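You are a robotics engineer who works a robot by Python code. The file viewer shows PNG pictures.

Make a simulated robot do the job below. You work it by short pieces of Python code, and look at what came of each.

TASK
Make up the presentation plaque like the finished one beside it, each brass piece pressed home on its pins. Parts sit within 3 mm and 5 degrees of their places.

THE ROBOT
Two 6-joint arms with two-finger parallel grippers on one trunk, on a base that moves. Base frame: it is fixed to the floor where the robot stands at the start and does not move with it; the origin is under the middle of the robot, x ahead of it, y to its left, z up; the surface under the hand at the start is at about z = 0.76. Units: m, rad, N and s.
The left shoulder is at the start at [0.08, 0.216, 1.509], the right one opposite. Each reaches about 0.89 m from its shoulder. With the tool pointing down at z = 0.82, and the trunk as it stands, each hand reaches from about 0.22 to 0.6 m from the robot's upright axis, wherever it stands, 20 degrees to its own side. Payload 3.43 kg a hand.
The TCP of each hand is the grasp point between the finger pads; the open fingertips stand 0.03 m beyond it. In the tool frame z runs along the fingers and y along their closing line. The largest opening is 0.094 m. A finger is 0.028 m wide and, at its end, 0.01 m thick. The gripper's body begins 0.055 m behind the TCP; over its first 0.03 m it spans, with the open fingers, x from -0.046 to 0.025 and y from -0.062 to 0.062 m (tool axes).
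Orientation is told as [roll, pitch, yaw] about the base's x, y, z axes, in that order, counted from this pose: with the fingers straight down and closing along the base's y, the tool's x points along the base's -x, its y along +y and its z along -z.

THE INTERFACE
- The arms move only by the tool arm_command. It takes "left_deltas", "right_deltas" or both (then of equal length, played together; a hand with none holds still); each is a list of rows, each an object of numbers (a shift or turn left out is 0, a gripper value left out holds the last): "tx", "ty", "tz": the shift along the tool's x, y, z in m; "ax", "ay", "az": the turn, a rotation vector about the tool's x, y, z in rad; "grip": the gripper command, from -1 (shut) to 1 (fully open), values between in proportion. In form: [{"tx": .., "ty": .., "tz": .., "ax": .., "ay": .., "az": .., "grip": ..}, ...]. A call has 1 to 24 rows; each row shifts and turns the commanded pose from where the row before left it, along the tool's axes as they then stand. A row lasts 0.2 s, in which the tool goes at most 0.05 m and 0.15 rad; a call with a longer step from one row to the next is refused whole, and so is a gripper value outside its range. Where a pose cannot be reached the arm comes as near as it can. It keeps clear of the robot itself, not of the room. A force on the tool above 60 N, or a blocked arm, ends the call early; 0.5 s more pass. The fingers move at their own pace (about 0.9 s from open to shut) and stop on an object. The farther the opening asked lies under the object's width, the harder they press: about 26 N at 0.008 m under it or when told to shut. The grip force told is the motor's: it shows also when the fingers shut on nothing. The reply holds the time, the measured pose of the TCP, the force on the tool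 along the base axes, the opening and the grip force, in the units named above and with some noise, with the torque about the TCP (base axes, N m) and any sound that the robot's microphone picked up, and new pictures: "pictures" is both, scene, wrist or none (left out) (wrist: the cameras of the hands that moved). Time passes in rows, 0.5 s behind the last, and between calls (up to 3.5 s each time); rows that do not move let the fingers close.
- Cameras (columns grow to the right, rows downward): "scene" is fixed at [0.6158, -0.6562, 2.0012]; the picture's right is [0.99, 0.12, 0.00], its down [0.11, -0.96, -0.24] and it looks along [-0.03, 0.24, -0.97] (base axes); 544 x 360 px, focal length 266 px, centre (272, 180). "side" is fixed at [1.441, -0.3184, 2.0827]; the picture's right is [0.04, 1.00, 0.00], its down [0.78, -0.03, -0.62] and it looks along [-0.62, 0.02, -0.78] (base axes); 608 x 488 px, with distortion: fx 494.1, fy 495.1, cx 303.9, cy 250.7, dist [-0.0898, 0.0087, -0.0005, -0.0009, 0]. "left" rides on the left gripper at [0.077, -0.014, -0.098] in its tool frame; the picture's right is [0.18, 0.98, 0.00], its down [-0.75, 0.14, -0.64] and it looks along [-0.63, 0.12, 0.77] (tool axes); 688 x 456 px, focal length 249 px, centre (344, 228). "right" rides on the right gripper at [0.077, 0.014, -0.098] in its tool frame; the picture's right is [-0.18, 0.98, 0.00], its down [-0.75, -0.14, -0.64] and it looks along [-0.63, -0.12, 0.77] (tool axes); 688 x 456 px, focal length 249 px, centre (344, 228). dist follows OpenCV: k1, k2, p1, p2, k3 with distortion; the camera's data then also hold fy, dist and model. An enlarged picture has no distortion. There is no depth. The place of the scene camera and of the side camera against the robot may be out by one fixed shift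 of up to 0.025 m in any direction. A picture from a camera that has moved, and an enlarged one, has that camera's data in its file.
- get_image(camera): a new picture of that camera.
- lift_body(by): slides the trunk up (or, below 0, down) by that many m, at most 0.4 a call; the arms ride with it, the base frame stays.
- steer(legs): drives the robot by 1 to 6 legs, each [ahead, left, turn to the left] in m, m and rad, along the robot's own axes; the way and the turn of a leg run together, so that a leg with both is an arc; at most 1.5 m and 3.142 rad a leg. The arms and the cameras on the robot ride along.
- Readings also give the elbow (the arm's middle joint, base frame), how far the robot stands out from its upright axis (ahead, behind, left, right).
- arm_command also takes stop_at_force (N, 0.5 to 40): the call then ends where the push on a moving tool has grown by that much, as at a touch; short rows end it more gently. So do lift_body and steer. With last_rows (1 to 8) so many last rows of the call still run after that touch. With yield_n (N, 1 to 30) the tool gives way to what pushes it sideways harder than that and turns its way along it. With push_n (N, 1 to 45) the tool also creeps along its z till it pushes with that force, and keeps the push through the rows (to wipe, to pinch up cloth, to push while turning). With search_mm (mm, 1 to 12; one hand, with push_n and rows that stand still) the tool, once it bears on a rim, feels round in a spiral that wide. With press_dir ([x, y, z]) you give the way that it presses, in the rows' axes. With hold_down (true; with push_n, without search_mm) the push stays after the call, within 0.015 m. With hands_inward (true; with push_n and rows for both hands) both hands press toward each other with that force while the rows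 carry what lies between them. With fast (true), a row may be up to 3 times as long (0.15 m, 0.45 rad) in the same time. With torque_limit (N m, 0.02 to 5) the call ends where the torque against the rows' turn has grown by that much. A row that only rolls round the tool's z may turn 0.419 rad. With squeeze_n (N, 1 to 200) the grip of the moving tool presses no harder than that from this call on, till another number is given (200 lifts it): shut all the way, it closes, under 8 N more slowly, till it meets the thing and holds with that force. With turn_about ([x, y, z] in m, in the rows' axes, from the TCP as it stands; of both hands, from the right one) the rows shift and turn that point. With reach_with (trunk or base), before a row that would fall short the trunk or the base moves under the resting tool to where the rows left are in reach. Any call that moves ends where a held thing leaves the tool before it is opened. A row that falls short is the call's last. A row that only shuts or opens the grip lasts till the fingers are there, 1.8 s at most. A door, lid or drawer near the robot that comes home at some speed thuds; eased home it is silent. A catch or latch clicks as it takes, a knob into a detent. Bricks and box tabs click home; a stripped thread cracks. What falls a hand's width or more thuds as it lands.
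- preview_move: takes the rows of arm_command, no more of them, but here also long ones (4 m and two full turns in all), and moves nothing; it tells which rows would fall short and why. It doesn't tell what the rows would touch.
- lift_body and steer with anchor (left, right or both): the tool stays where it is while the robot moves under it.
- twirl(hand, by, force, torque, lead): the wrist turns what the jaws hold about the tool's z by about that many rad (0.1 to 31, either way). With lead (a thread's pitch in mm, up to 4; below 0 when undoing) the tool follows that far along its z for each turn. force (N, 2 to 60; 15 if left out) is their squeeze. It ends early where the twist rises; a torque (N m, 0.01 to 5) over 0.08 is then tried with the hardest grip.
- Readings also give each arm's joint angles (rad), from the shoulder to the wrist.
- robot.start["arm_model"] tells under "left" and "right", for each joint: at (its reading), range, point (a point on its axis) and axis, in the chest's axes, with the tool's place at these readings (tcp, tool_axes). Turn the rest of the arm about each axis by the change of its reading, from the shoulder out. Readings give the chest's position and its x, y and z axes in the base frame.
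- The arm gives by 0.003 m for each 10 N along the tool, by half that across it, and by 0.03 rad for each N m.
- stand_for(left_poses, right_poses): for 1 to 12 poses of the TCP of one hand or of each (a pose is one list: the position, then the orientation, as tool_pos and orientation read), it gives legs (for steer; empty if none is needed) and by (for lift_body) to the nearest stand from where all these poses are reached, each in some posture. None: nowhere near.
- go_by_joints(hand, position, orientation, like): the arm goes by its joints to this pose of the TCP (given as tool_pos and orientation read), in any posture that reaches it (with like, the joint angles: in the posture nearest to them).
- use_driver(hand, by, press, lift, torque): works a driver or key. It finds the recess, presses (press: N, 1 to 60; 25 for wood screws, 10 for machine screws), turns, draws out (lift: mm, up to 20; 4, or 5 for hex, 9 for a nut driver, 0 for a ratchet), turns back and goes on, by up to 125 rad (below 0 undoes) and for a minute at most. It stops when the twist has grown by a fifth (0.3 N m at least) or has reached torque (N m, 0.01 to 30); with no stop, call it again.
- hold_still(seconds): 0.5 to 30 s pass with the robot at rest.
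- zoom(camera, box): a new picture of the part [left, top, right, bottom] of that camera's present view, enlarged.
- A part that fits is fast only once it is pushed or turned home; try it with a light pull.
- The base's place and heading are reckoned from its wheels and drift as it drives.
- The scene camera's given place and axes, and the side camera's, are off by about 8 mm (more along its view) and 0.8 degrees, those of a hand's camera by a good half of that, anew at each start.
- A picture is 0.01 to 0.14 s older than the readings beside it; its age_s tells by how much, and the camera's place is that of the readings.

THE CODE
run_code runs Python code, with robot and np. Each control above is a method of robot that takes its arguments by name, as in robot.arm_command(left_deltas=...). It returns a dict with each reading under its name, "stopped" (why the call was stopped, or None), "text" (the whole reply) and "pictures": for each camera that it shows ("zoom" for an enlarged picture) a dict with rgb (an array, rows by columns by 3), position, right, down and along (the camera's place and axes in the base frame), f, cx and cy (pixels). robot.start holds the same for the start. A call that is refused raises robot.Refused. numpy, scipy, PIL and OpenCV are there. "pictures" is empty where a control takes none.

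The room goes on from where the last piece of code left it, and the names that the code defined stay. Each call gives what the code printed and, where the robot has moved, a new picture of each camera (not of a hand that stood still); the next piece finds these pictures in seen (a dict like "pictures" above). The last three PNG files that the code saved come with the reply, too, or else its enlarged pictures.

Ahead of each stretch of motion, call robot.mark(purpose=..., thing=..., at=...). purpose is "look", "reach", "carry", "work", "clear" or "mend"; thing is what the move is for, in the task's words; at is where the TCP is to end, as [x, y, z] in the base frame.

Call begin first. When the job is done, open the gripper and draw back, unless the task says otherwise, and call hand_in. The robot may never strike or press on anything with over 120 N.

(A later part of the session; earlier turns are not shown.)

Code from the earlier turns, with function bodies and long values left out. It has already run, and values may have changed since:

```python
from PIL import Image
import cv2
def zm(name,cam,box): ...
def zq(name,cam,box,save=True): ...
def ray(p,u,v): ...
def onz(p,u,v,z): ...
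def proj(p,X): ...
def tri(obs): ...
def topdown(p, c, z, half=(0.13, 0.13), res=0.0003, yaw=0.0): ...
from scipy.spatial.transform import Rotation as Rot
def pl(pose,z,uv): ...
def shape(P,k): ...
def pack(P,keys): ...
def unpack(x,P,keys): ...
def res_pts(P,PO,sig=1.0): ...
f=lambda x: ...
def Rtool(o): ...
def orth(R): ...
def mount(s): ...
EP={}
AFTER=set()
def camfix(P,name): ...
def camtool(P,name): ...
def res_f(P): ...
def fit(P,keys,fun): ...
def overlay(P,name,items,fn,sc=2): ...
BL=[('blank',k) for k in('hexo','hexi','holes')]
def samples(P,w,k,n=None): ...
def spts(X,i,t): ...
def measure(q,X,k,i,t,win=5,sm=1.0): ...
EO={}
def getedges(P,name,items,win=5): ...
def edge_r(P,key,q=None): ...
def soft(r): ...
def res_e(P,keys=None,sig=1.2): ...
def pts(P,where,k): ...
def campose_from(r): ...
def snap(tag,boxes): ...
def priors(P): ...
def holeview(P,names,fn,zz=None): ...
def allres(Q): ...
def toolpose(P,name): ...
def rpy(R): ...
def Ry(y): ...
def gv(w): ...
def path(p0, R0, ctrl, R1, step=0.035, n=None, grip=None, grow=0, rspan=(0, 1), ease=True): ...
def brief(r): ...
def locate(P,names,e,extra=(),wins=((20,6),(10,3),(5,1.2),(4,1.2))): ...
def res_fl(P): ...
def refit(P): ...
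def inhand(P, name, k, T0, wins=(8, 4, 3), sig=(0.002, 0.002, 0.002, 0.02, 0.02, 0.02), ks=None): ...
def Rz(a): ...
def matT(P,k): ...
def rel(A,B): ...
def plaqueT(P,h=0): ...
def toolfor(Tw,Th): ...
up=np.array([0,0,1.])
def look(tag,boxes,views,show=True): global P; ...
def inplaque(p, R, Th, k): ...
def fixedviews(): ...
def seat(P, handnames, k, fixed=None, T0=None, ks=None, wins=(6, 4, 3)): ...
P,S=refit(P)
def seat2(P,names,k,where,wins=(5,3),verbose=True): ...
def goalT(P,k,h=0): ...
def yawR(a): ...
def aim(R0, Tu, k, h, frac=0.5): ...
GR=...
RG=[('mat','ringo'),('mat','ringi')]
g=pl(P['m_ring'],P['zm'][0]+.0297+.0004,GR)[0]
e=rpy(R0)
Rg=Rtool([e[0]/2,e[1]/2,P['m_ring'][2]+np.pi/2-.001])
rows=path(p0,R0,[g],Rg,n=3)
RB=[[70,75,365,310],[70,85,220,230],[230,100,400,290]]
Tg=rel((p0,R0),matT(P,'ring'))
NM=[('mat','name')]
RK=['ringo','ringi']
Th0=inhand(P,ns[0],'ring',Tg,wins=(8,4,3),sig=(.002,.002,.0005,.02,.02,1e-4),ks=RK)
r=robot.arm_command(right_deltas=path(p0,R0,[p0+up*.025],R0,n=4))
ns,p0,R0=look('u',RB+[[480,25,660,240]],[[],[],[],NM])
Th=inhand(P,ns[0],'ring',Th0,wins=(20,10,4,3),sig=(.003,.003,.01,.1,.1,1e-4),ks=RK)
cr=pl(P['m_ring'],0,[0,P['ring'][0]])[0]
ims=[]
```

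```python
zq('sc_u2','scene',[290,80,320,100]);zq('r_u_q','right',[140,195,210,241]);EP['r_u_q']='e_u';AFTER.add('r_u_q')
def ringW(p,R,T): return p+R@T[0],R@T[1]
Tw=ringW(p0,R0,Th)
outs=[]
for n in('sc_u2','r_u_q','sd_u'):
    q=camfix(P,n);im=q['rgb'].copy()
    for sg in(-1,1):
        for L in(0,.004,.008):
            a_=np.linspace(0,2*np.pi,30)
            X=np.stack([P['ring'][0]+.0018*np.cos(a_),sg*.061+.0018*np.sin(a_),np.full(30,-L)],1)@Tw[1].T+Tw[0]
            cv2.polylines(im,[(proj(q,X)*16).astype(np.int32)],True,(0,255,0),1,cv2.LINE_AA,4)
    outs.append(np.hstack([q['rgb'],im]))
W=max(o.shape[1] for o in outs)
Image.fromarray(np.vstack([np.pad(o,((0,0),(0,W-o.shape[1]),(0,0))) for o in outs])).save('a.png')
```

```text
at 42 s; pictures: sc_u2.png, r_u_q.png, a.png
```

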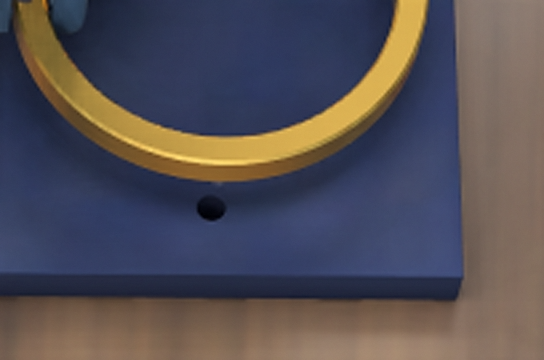

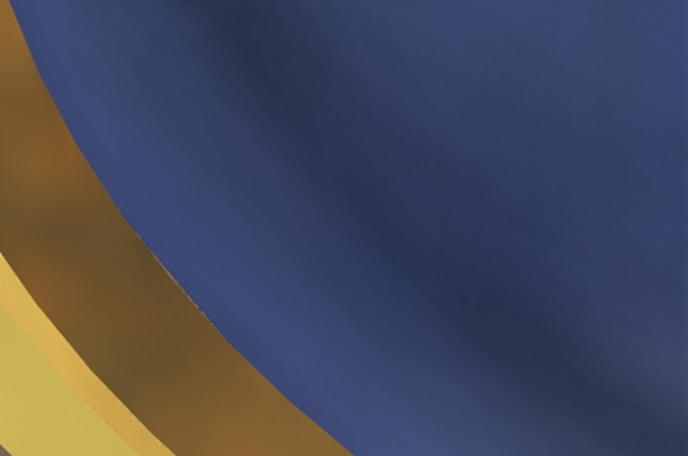

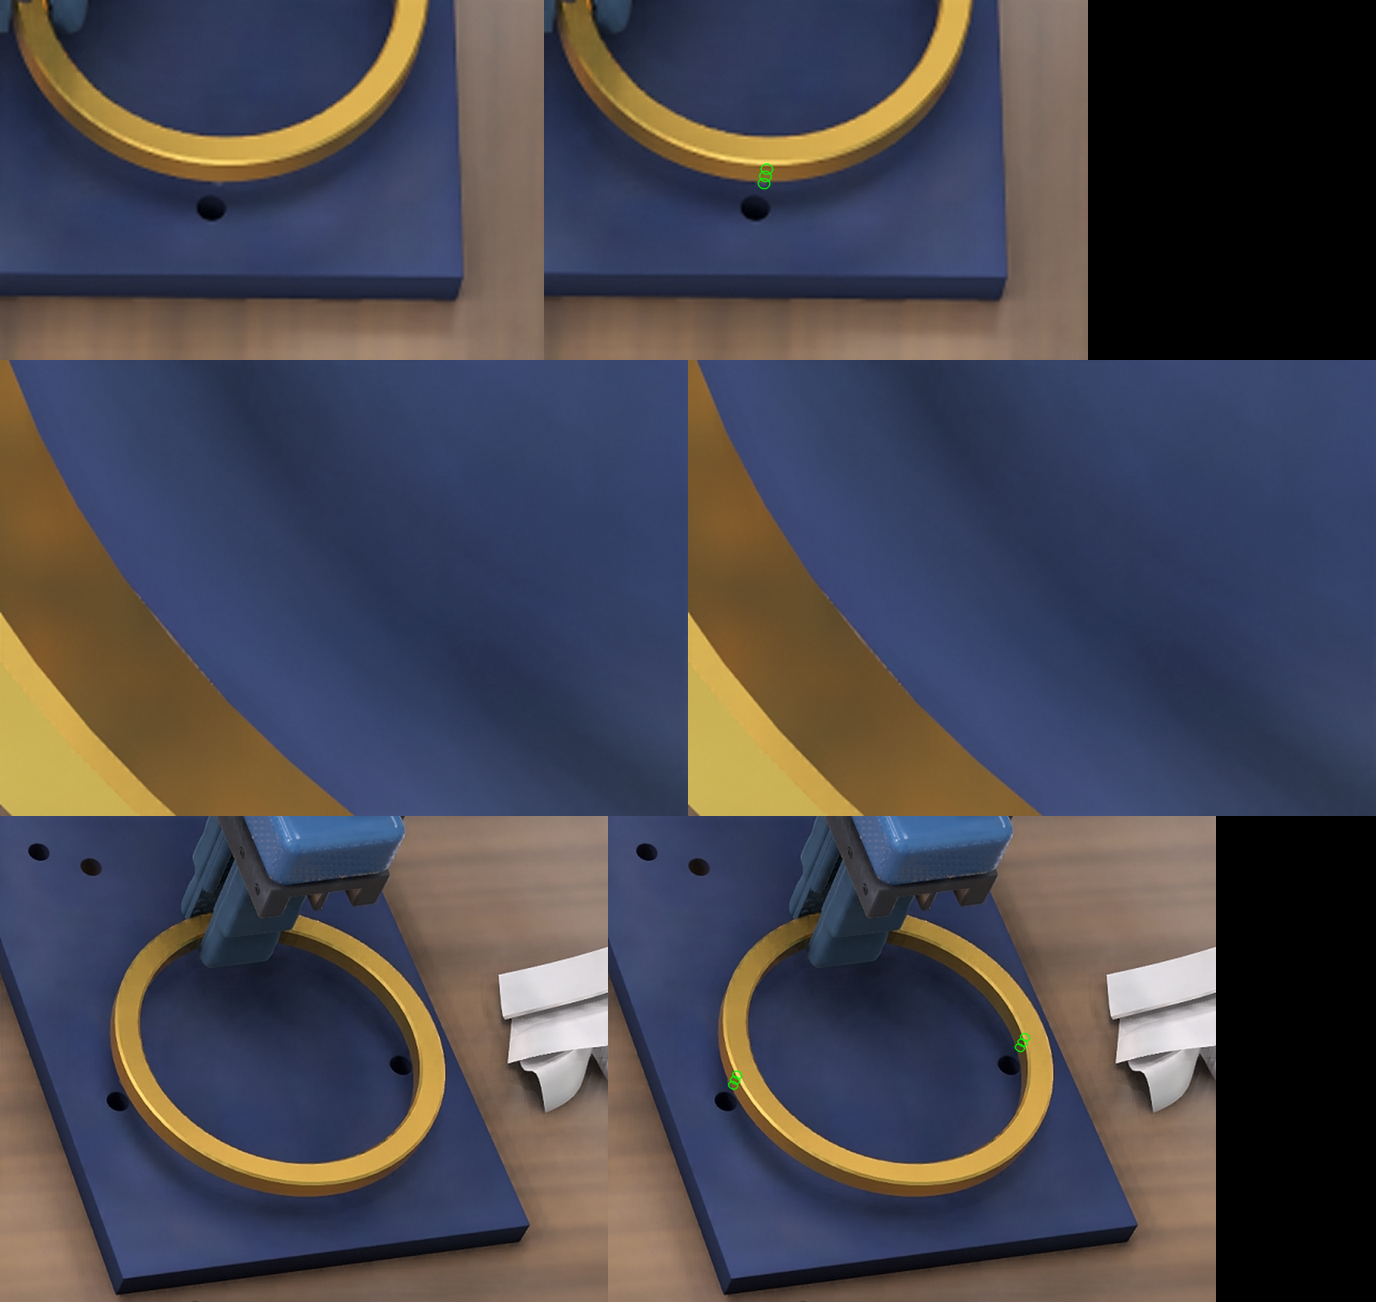

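```python
zq('r_u_q','right',[195,240,275,293])
q=camtool(P,'r_u_q');im=q['rgb'].copy()
for sg in(-1,1):
    for L in(0,.004,.008):
        X=np.stack([P['ring'][0]+.0018*np.cos(a_),sg*.061+.0018*np.sin(a_),np.full(30,-L)],1)@Th[1].T+Th[0]
        cv2.polylines(im,[(proj(q,X)*16).astype(np.int32)],True,(0,255,0),1,cv2.LINE_AA,4)
Image.fromarray(im).save('a.png')
# ring frame re-labelled so that its v axis runs through the pins, grip at -u
cv_=np.array([P['ring'][0],0,0])
def relabel(T):
    R=T[1]@Rz(np.pi/2);return T[0]+T[1]@cv_-R@cv_,R
Tr=relabel(Th);print(Tr)
pt,Rt=toolfor(goalT(P,'ring'),Tr);print(pt,rpy(Rt),plaqueT(P)[1].T@(pt-plaqueT(P)[0]))
print(P['fl'])
```

```text
(array([ 0.019 , -0.0604,  0.0315]), array([[-1.    , -0.002 ,  0.0072],
       [-0.002 ,  1.    , -0.0001],
       [-0.0072, -0.0001, -1.    ]]))
[ 0.58   -0.0278  0.8097] [-0.0001  0.0072  0.3783] [0.0193 0.0605 0.0323]
[0.0141 0.0142 0.0008 0.0142 0.0038 0.0297]
at 42 s; pictures: r_u_q.png, a.png
```

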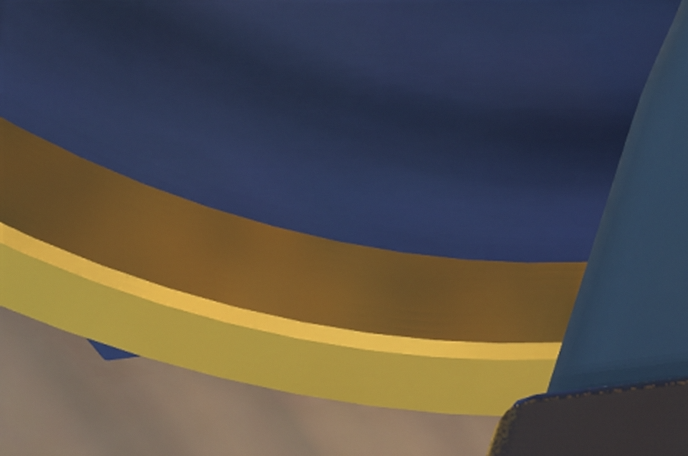

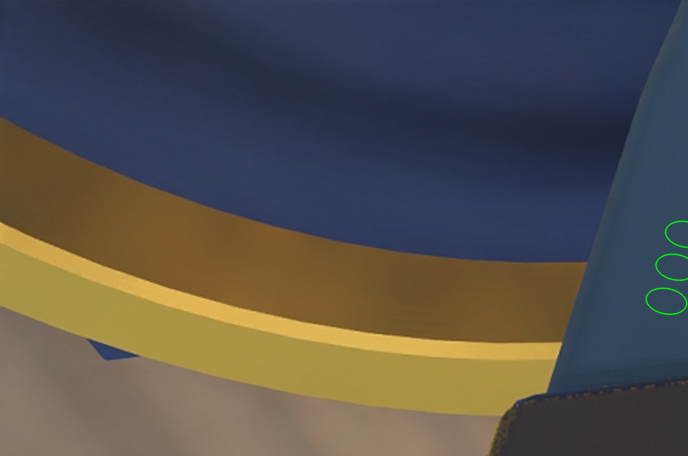

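```python
Tu=(Tr[0]+[0,0,-.0005],Tr[1])
pt,Rt=toolfor(goalT(P,'ring'),Tu);print(pt,rpy(Rt))
rows=path(p0,R0,[p0+up*.03,pt+up*.06,pt+up*.026],Rt,step=.035)
rows+=path(pt+up*.026,Rt,[pt+up*.014],Rt,n=2,ease=False)
print(len(rows),robot.preview_move(right_deltas=rows)['text'])
robot.mark(purpose='carry',thing='brass ring',at=[float(x) for x in pt])
r=robot.arm_command(right_deltas=rows);brief(r)
```

```text
[ 0.58   -0.0278  0.8092] [-0.0001  0.0072  0.3783]
14 every row is in reach
{'t': 45.4, 'stopped': None, 'right_tool_pos': [0.5775, -0.0275, 0.8243], 'right_orientation': [0.01, -0.006, 0.37], 'right_ft_force': [-0.3, 0.1, -3.3], 'right_moment': [0.17, 0.05, 0.01], 'right_gripper_width': 0.0117, 'right_grasp_force': 25.9, 'right_joint angles': [0.093, 0.155, 0.0, 1.449, 0.01, -1.604, -0.468], 'chest position': [0.0892, 0.2253, 1.4081]}
  > right joints allow a turn about the tool's z of: [3.316, -2.443]
at 45 s; pictures: scene, right, side
```

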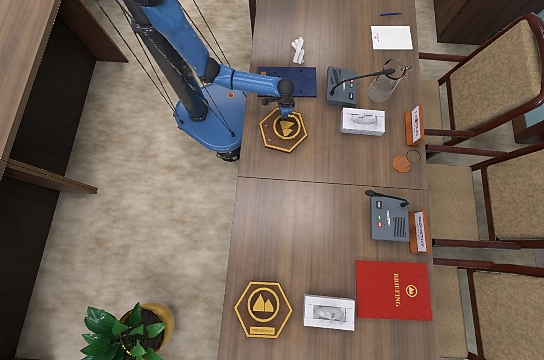

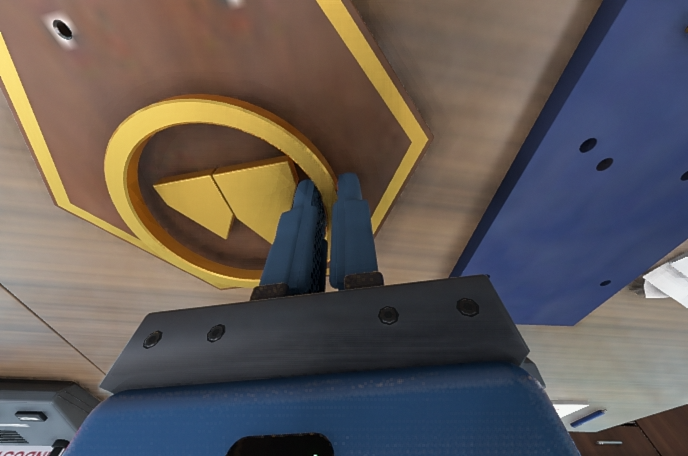

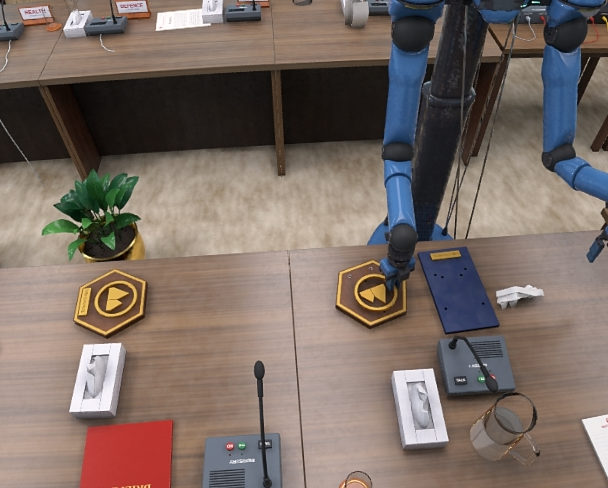

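```python
RX=[[0,0,220,290],[260,0,450,250],[70,75,365,310]]
ns,p0,R0=look('v',RX,[BL,BL,[]])
Tv=inhand(P,ns[2],'ring',Tr,wins=(5,3),sig=(.003,.003,.01,.1,.1,1e-4),ks=RK);print(Tv)
inplaque(p0,R0,Tv,'ring');inplaque(p0,R0,Tu,'ring')
def seat3(P,names,k,T0,wins=(5,3)):
    ks=['ringo','ringi'] if k=='ring' else [k]
    Q=dict(P);o,Rp=plaqueT(P)
    Q['w']=np.r_[T0[0],Rot.from_matrix(T0[1]).as_rotvec()];w0=Q['w'].copy();es=[];keep=dict(EO);ep=dict(EP)
    for n in names:
        if n.startswith('r_'): e=EP[n]
        else: e=EP[n]='x_'+n;Q[e]=np.zeros(6)
        if e not in es: es.append(e)
    e0={e:Q[e].copy() for e in es}
    for win in wins:
        for n in names: getedges(Q,n,BL+[('w',a) for a in ks],win)
        kk=[a for a in EO if a[0] in names and (a[1]=='w' or a[2].startswith('hex'))]
        Q,S=fit(Q,['w']+es,lambda Q:np.concatenate([res_e(Q,kk,.7),(Q['w']-w0)/[.01,.01,.01,.05,.05,.03 if k!='ring' else 1e-4]]+[(Q[e]-e0[e])/.001 for e in es]))
    T=(Q['w'][:3],Rot.from_rotvec(Q['w'][3:]).as_matrix())
    inplaque(np.zeros(3),np.eye(3),T,k);print('  deg about v,-u,z',np.degrees(Rot.from_matrix(Rp.T@T[1]).as_rotvec()).round(2),[(len(EO[a]),round(edge_r(Q,a).std(),2)) for a in kk if a[1]=='w'])
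    overlay(Q,[n for n in names if n.startswith('sd')][0],[('w',a) for a in ks],'sd.png',2)
    EO.clear();EO.update(keep);EP.clear();EP.update(ep)
    return T
fv=fixedviews();T1=seat3(P,fv,'ring',ringW(p0,R0,Tv));T2=seat3(P,fv+ns,'ring',ringW(p0,R0,Tv))
print(rel((p0,R0),T2))
```

```text
e_v [ 0.      0.0003 -0.0013  0.0006 -0.0007  0.0027] r_v_0 hexo 41 0.05 0.18 | r_v_0 hexi 37 0.02 0.60 | r_v_1 hexo 18 0.05 0.19 | r_v_1 hexi 17 0.08 0.17
tool [ 0.5789 -0.0273  0.8228] [ 0.0094 -0.0037  0.3776]
inhand ring [ 0.0001  0.0004 -0.0005 -0.0109  0.0074  0.    ] 85 -0.24 0.65
(array([ 0.0192, -0.06  ,  0.0309]), array([[-1.    , -0.0021, -0.0002],
       [-0.0021,  0.9999, -0.011 ],
       [ 0.0003, -0.011 , -0.9999]]))
pins u,v,h (mm) [[-1.66, -0.45, 13.74], [-1.57, -0.45, 14.15]]
pins u,v,h (mm) [[-1.21, -0.31, 13.27], [-1.11, -0.31, 14.6]]
pins u,v,h (mm) [[-1.61, -0.52, 13.55], [-1.52, -0.53, 14.25]]
  deg about v,-u,z [ 1.32 -0.33 -0.04] [(62, np.float64(0.94)), (60, np.float64(0.98)), (60, np.float64(0.3)), (62, np.float64(0.33))]
pins u,v,h (mm) [[-1.58, -0.5, 13.6], [-1.49, -0.5, 14.23]]
  deg about v,-u,z [ 1.19 -0.3  -0.04] [(62, np.float64(0.95)), (60, np.float64(0.98)), (60, np.float64(0.33)), (62, np.float64(0.31)), (39, np.float64(0.56)), (45, np.float64(0.72)), (14, np.float64(0.13)), (13, np.float64(1.01)), (40, np.float64(0.56)), (47, np.float64(0.64))]
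(array([ 0.0192, -0.0601,  0.0309]), array([[-1.    , -0.0021,  0.0015],
       [-0.0021,  0.9999, -0.0114],
       [-0.0015, -0.0114, -0.9999]]))
at 45 s; pictures: ih.png, sd.png
```

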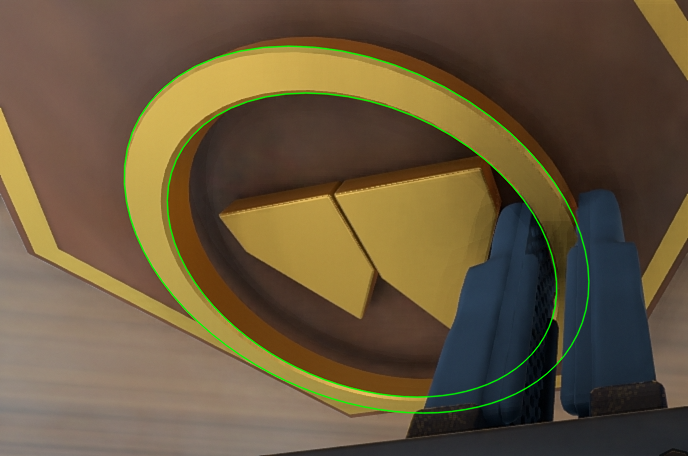

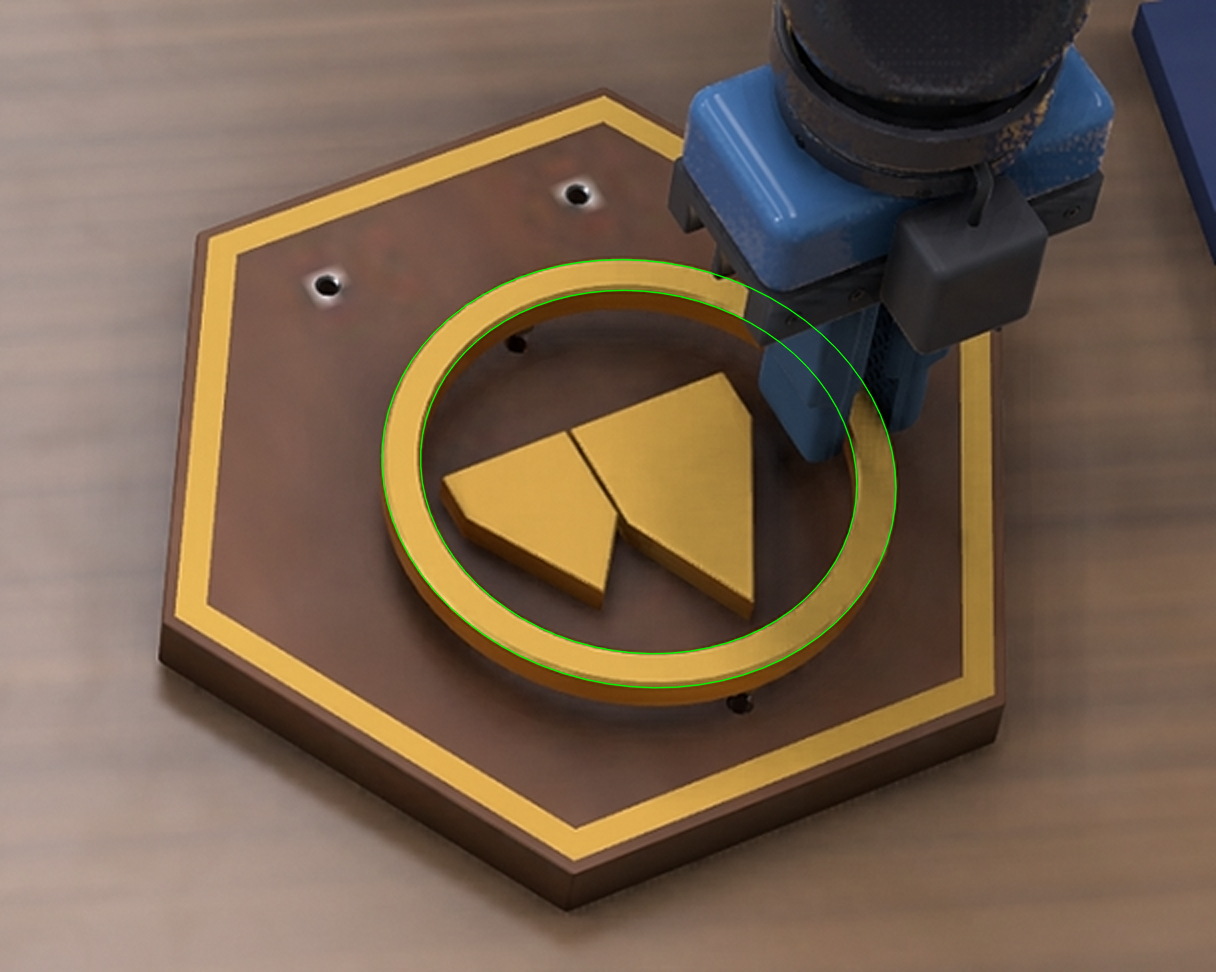

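```python
def pinview(T,fn='a.png',Ls=(0,.0075)):
    outs=[]
    for j,(cam,box) in enumerate((('side',[358,272,378,288]),('side',[377,303,397,319]))):
        n='sd_pin%d'%j;zq(n,cam,box,False);q=camfix(P,n);im=np.clip(q['rgb']*1.8,0,255).astype(np.uint8);raw=im.copy()
        h=pl([0,0,0],0,shape(P,'holes')[2+j])[0]
        cir=np.stack([np.cos(a_),np.sin(a_),0*a_],1)
        for L in Ls:
            X=(h+.0018*cir-[0,0,L])@T[1].T+T[0];cv2.polylines(im,[(proj(q,X)*16).astype(np.int32)],True,(0,255,0),1,cv2.LINE_AA,4)
        X=pts(P,'blank','holes')[2+j]+.0034*cir;cv2.polylines(im,[(proj(q,X)*16).astype(np.int32)],True,(0,255,255),1,cv2.LINE_AA,4)
        outs.append(np.hstack([raw,im]))
    Image.fromarray(np.vstack(outs)).save(fn)
pinview(T2)
```

```text
at 45 s; pictures: a.png
```

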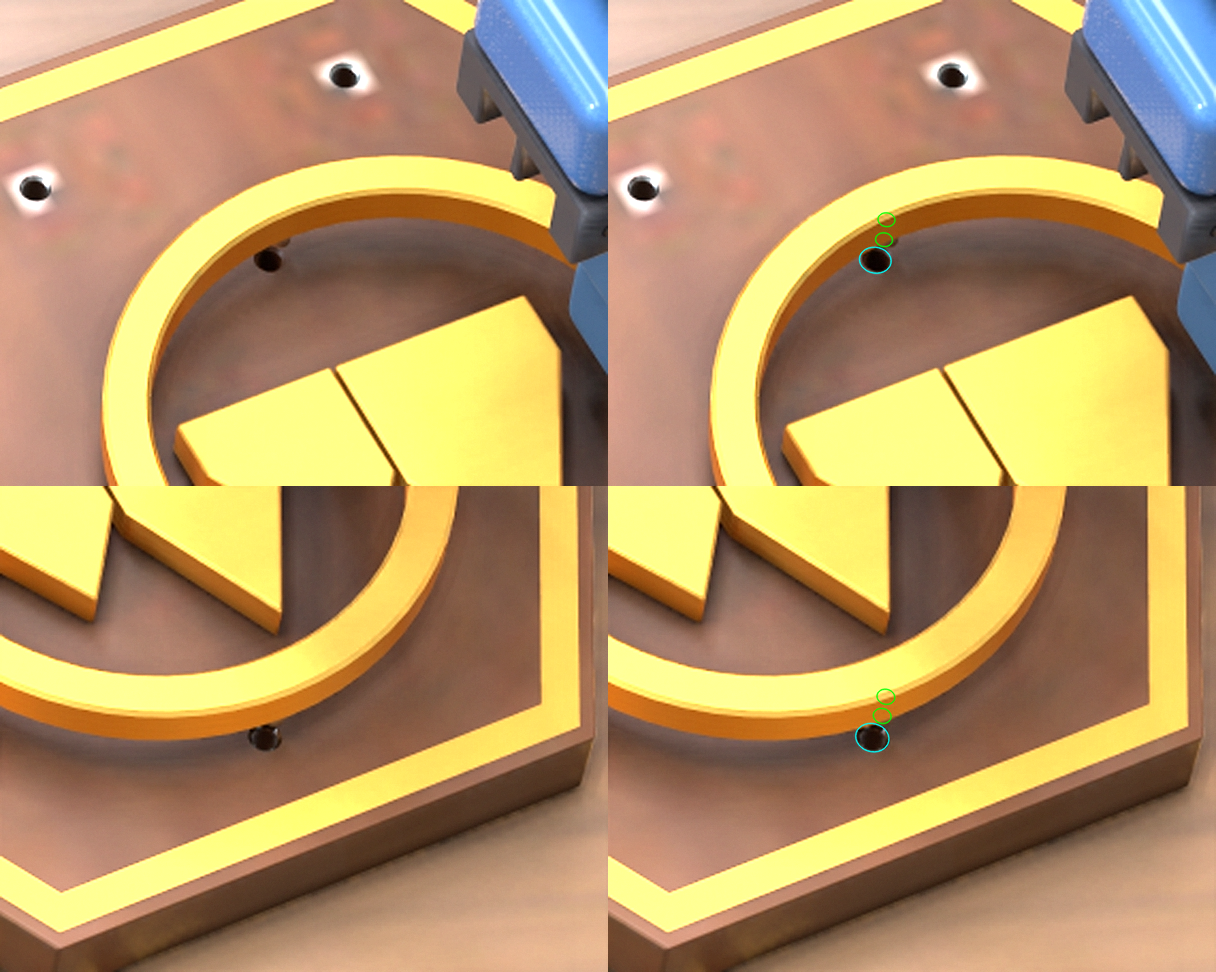

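```python
def pincrop(T,names,fn='a.png',Ls=(.0075,),hw=36,sc=8,gain=2.6):
    outs=[]
    for j,n in enumerate(names):
        q=camfix(P,n);h=pl([0,0,0],0,shape(P,'holes')[2+j])[0];cir=np.stack([np.cos(a_),np.sin(a_),0*a_],1)
        c=proj(q,pts(P,'blank','holes')[2+j]+up*.004)[0].astype(int)-[hw,hw*2//3]
        raw=cv2.resize(np.clip(q['rgb'][c[1]:c[1]+hw*4//3,c[0]:c[0]+2*hw]*gain,0,255).astype(np.uint8),None,fx=sc,fy=sc,interpolation=cv2.INTER_CUBIC);im=raw.copy()
        f=lambda X:(((proj(q,X)-c+.5)*sc-.5)*16).astype(np.int32)
        for L in Ls: cv2.polylines(im,[f((h+.0018*cir-[0,0,L])@T[1].T+T[0])],True,(0,255,0),1,cv2.LINE_AA,4)
        cv2.polylines(im,[f(pts(P,'blank','holes')[2+j]+.0034*cir)],True,(0,255,255),1,cv2.LINE_AA,4)
        outs.append(np.hstack([raw,im]))
    Image.fromarray(np.vstack(outs)).save(fn)
pincrop(T2,['sd_pin0','sd_pin1'])
```

```text
at 45 s; pictures: a.png
```

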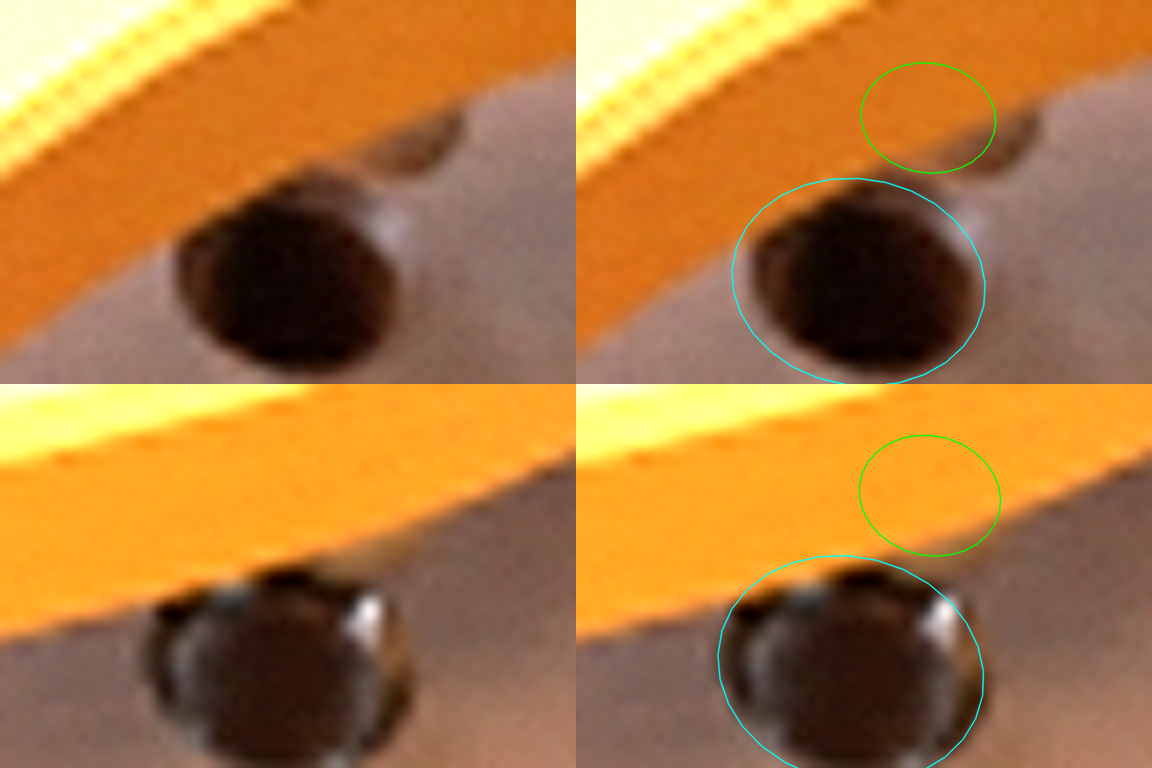

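```python
def spin(T,a):
    R=T[1]@Rz(a);return T[0]+T[1]@cv_-R@cv_,R
Tu=spin(rel((p0,R0),T2),-.012)
inplaque(p0,R0,Tu,'ring')
pa,Ra=aim(R0,Tu,'ring',.0095,frac=.85);print(pa,rpy(Ra))
r=robot.arm_command(right_deltas=path(p0,R0,[pa],Ra,n=2),stop_at_force=4);brief(r)
ns,p0,R0=look('w',RX,[BL,BL,[]])
inplaque(p0,R0,Tu,'ring')
fv=fixedviews();T2=seat3(P,fv+ns,'ring',ringW(p0,R0,Tu))
pinview(T2);pincrop(T2,['sd_pin0','sd_pin1'],Ls=(.008,))
```

```text
pins u,v,h (mm) [[-2.31, -0.49, 13.62], [-0.75, -0.5, 14.21]]
[ 0.5794 -0.0281  0.8183] [-0.0082  0.0007  0.3884]
{'t': 46.2, 'stopped': None, 'right_tool_pos': [0.5798, -0.0288, 0.8198], 'right_orientation': [-0.014, 0.001, 0.379], 'right_ft_force': [-1.3, 0.5, -2.9], 'right_moment': [0.18, 0.08, 0.01], 'right_gripper_width': 0.0117, 'right_grasp_force': 26.1, 'right_joint angles': [0.082, 0.157, 0.0, 1.433, -0.014, -1.583, -0.468], 'chest position': [0.0891, 0.2253, 1.4081]}
  > right joints allow a turn about the tool's z of: [3.316, -2.443]
e_w [-0.      0.0001  0.0002  0.0002 -0.0002  0.0021] r_w_0 hexo 41 0.03 0.15 | r_w_0 hexi 37 0.01 0.34 | r_w_1 hexo 18 0.06 0.13 | r_w_1 hexi 18 0.09 0.15
tool [ 0.5799 -0.0281  0.8185] [-0.014  -0.0004  0.3869]
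pins u,v,h (mm) [[0.09, 0.59, 10.86], [0.5, 0.58, 11.09]]
pins u,v,h (mm) [[0.15, 0.56, 10.81], [0.56, 0.56, 11.05]]
  deg about v,-u,z [-0.12 -0.12 -0.19] [(62, np.float64(0.95)), (59, np.float64(0.98)), (63, np.float64(0.4)), (64, np.float64(0.34)), (39, np.float64(0.52)), (44, np.float64(0.71)), (13, np.float64(0.16)), (12, np.float64(1.2)), (40, np.float64(0.43)), (46, np.float64(0.7))]
at 46 s; pictures: scene, right, side, sd.png, a.png
```

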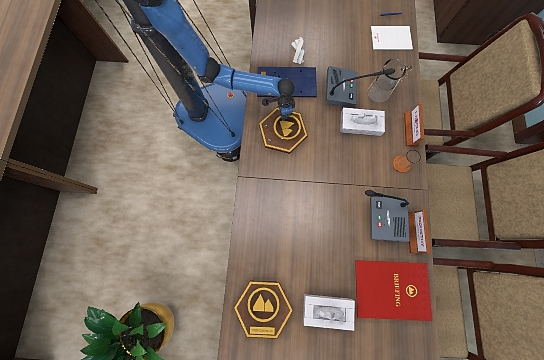

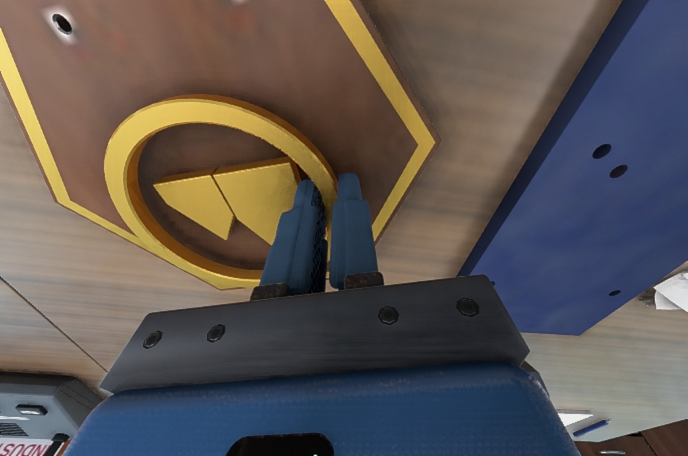

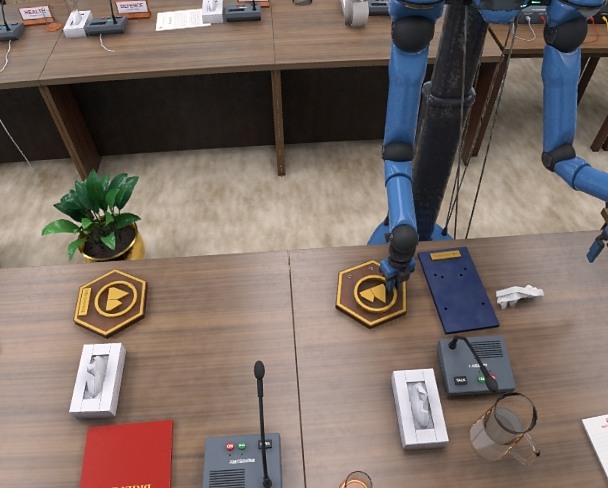

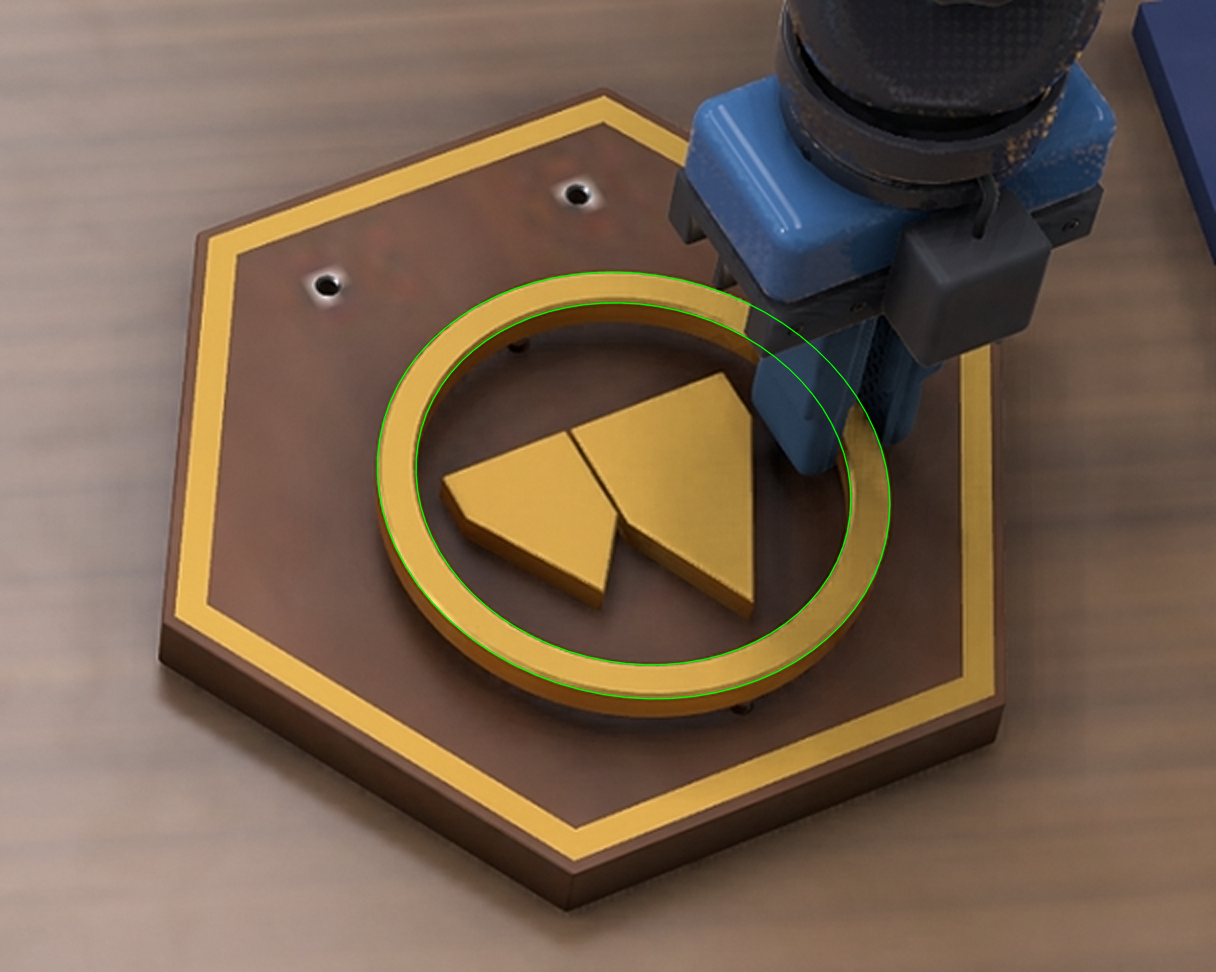

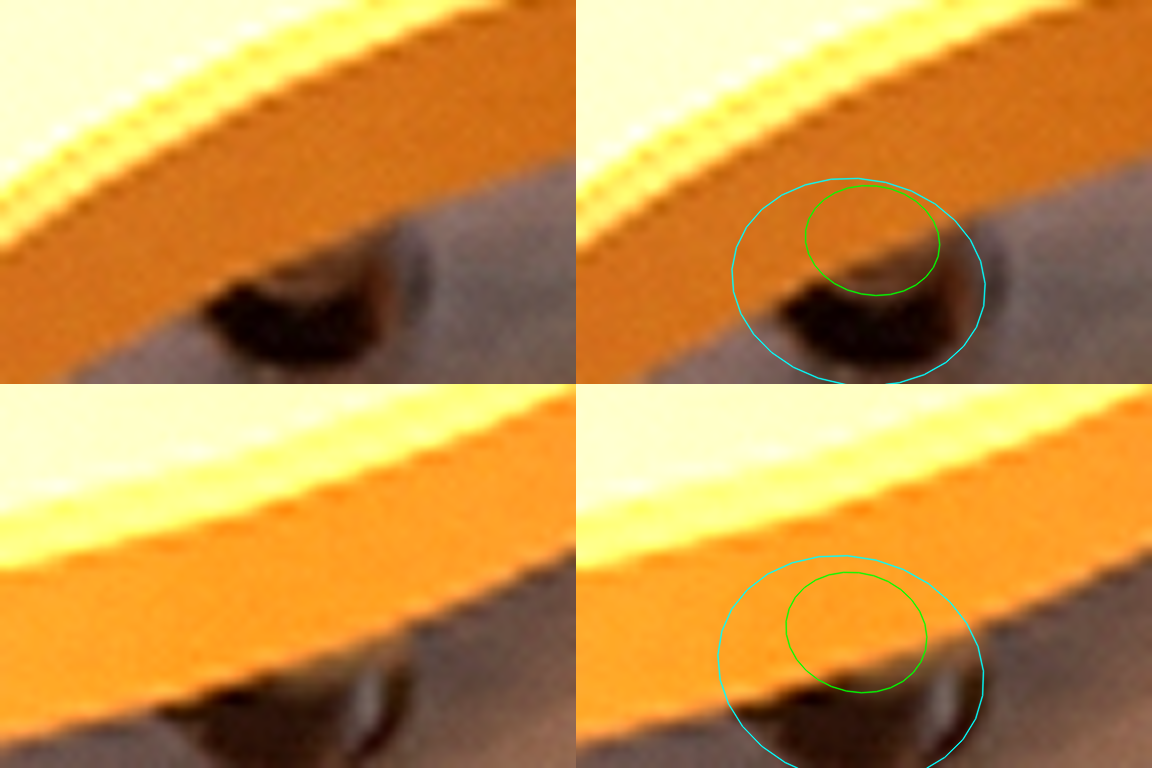

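```python
d=plaqueT(P)[1]@np.array([-.0002,.0002,0])
rows=path(p0,R0,[p0+d-up*.009],R0,n=3,ease=False)
r=robot.arm_command(right_deltas=rows,stop_at_force=4);brief(r)
ns,p0,R0=look('x',RX,[BL,BL,[]])
inplaque(p0,R0,Tu,'ring')
fv=fixedviews();T2=seat3(P,fv+ns,'ring',ringW(p0,R0,Tu))
```

```text
{'t': 47.4, 'stopped': "stopped in row 3 (right hand): the force on the tool changed by as much as was asked; the commanded pose now lies on the row's line, as far along as the tool got", 'right_tool_pos': [0.5788, -0.0286, 0.8171], 'right_orientation': [-0.017, 0.0, 0.38], 'right_ft_force': [0.0, 0.1, -3.0], 'right_moment': [0.19, -0.01, -0.05], 'right_gripper_width': 0.0117, 'right_grasp_force': 25.9, 'right_joint angles': [0.08, 0.157, 0.0, 1.419, -0.016, -1.567, -0.464], 'chest position': [0.0889, 0.2255, 1.4081]}
  > right joints allow a turn about the tool's z of: [3.316, -2.443]
  > stopped in row 3 (right hand): the force on the tool changed by as much as was asked; the commanded pose now lies on the row's line, as far along as the tool got
e_x [ 0.001   0.0001 -0.0001  0.0006 -0.0001  0.002 ] r_x_0 hexo 38 0.02 0.11 | r_x_0 hexi 34 0.03 0.14 | r_x_1 hexo 18 0.07 0.12 | r_x_1 hexi 18 0.07 0.16
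tool [ 0.58   -0.0277  0.8145] [-0.0169 -0.0011  0.385 ]
pins u,v,h (mm) [[-0.29, 0.78, 7.01], [0.36, 0.78, 7.34]]
pins u,v,h (mm) [[-0.29, 0.7, 7.46], [0.35, 0.7, 7.49]]
  deg about v,-u,z [-0.7  -0.01 -0.3 ] [(62, np.float64(0.82)), (59, np.float64(0.93)), (64, np.float64(0.47)), (65, np.float64(0.31)), (36, np.float64(0.25)), (43, np.float64(0.73)), (14, np.float64(0.17)), (13, np.float64(1.08)), (37, np.float64(0.33)), (44, np.float64(0.8))]
at 47 s; pictures: scene, right, side, sd.png
```

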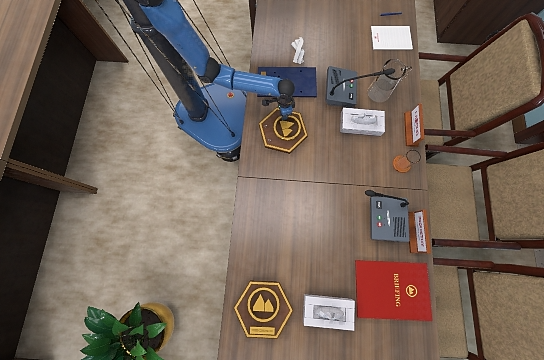

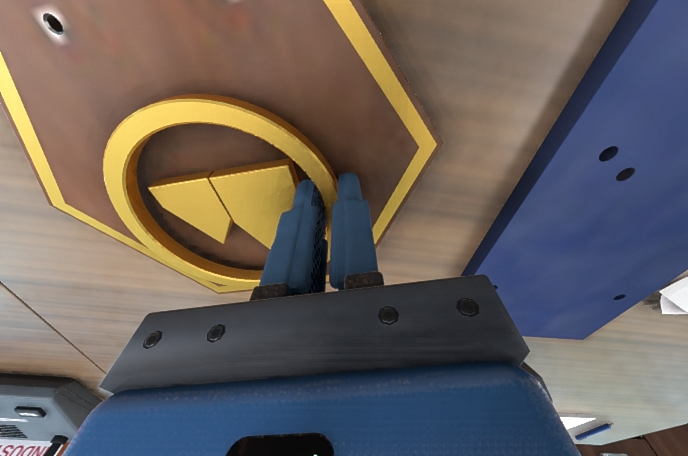

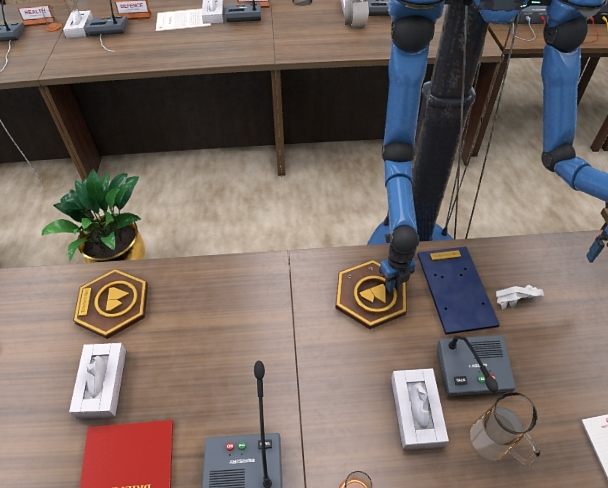

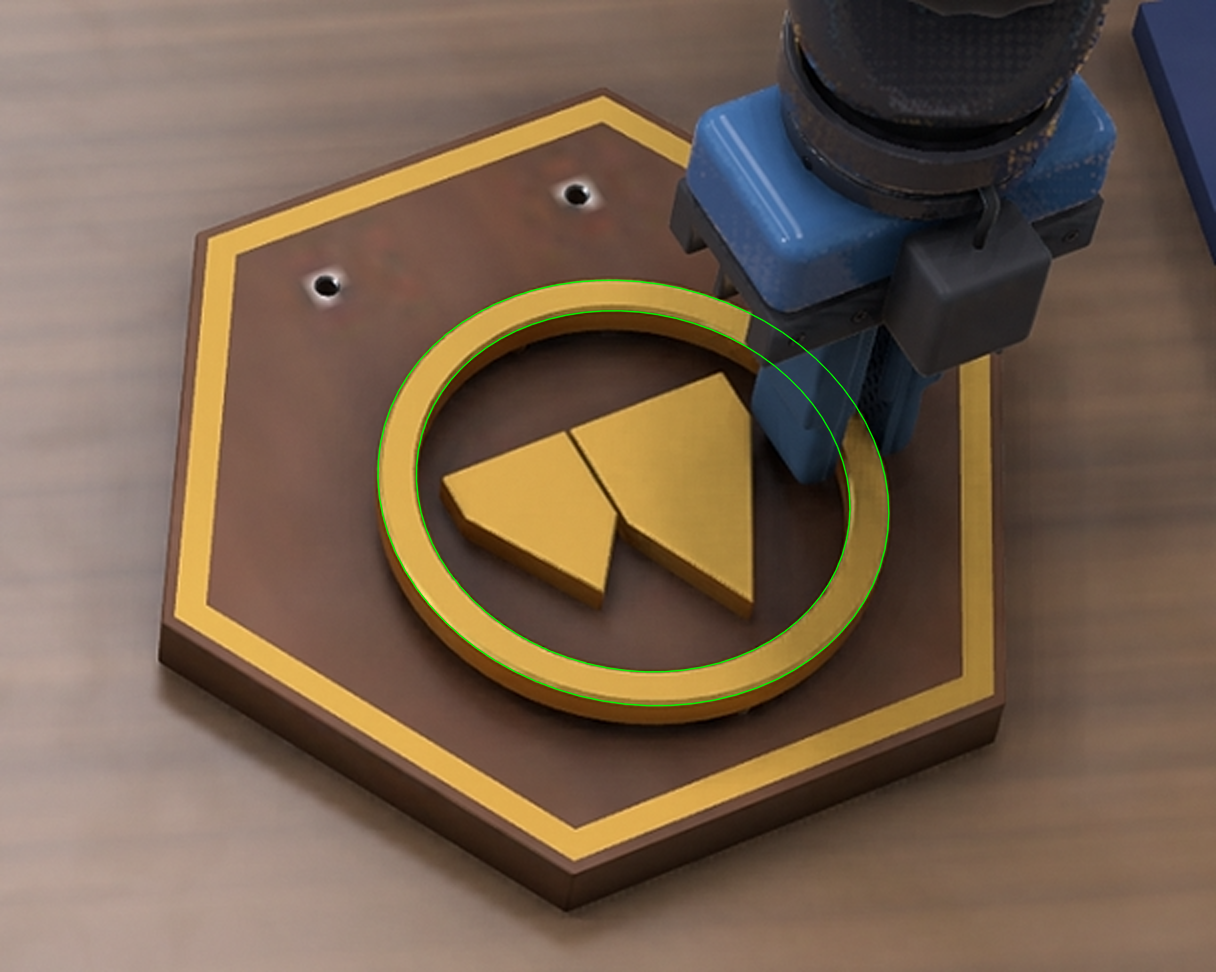

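```python
robot.mark(purpose='work',thing='brass ring',at=[float(x) for x in pt])
r=robot.arm_command(right_deltas=[{'tz':0.0}]*6,push_n=5);brief(r)
ns,p0,R0=look('y',RX,[BL,BL,[]])
inplaque(p0,R0,Tu,'ring')
Tv=inhand(P,ns[2],'ring',Tu,wins=(20,10,5,3),sig=(.003,.003,.01,.1,.1,1e-4),ks=RK)
fv=fixedviews();T2=seat3(P,fv+ns,'ring',ringW(p0,R0,Tv))
```

```text
{'t': 48.8, 'stopped': None, 'right_tool_pos': [0.5787, -0.0281, 0.815], 'right_orientation': [-0.024, -0.002, 0.379], 'right_ft_force': [-1.3, 0.0, 1.6], 'right_moment': [-0.06, -0.04, -0.06], 'right_gripper_width': 0.0117, 'right_grasp_force': 25.7, 'right_joint angles': [0.077, 0.157, 0.0, 1.415, -0.021, -1.562, -0.461], 'chest position': [0.0888, 0.2263, 1.4088]}
  > right joints allow a turn about the tool's z of: [3.316, -2.443]
e_y [ 0.001  -0.0003 -0.      0.0003  0.0002  0.0018] r_y_0 hexo 39 -0.01 0.12 | r_y_0 hexi 34 0.01 0.16 | r_y_1 hexo 18 0.04 0.11 | r_y_1 hexi 18 0.04 0.17
tool [ 0.5799 -0.0274  0.8139] [-0.0236 -0.0012  0.385 ]
pins u,v,h (mm) [[-0.36, 0.72, 6.79], [0.28, 0.72, 7.14]]
inhand ring [ 0.     -0.0001 -0.0003  0.0126  0.0002  0.    ] 80 -0.18 0.92
pins u,v,h (mm) [[-0.38, 0.7, 7.46], [0.26, 0.7, 7.44]]
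  deg about v,-u,z [-1.34  0.01 -0.3 ] [(62, np.float64(0.81)), (59, np.float64(0.87)), (64, np.float64(0.36)), (64, np.float64(0.33)), (35, np.float64(0.23)), (46, np.float64(0.7)), (10, np.float64(0.14)), (13, np.float64(1.18)), (36, np.float64(0.49)), (46, np.float64(0.83))]
at 49 s; pictures: scene, side, ih.png, sd.png
```

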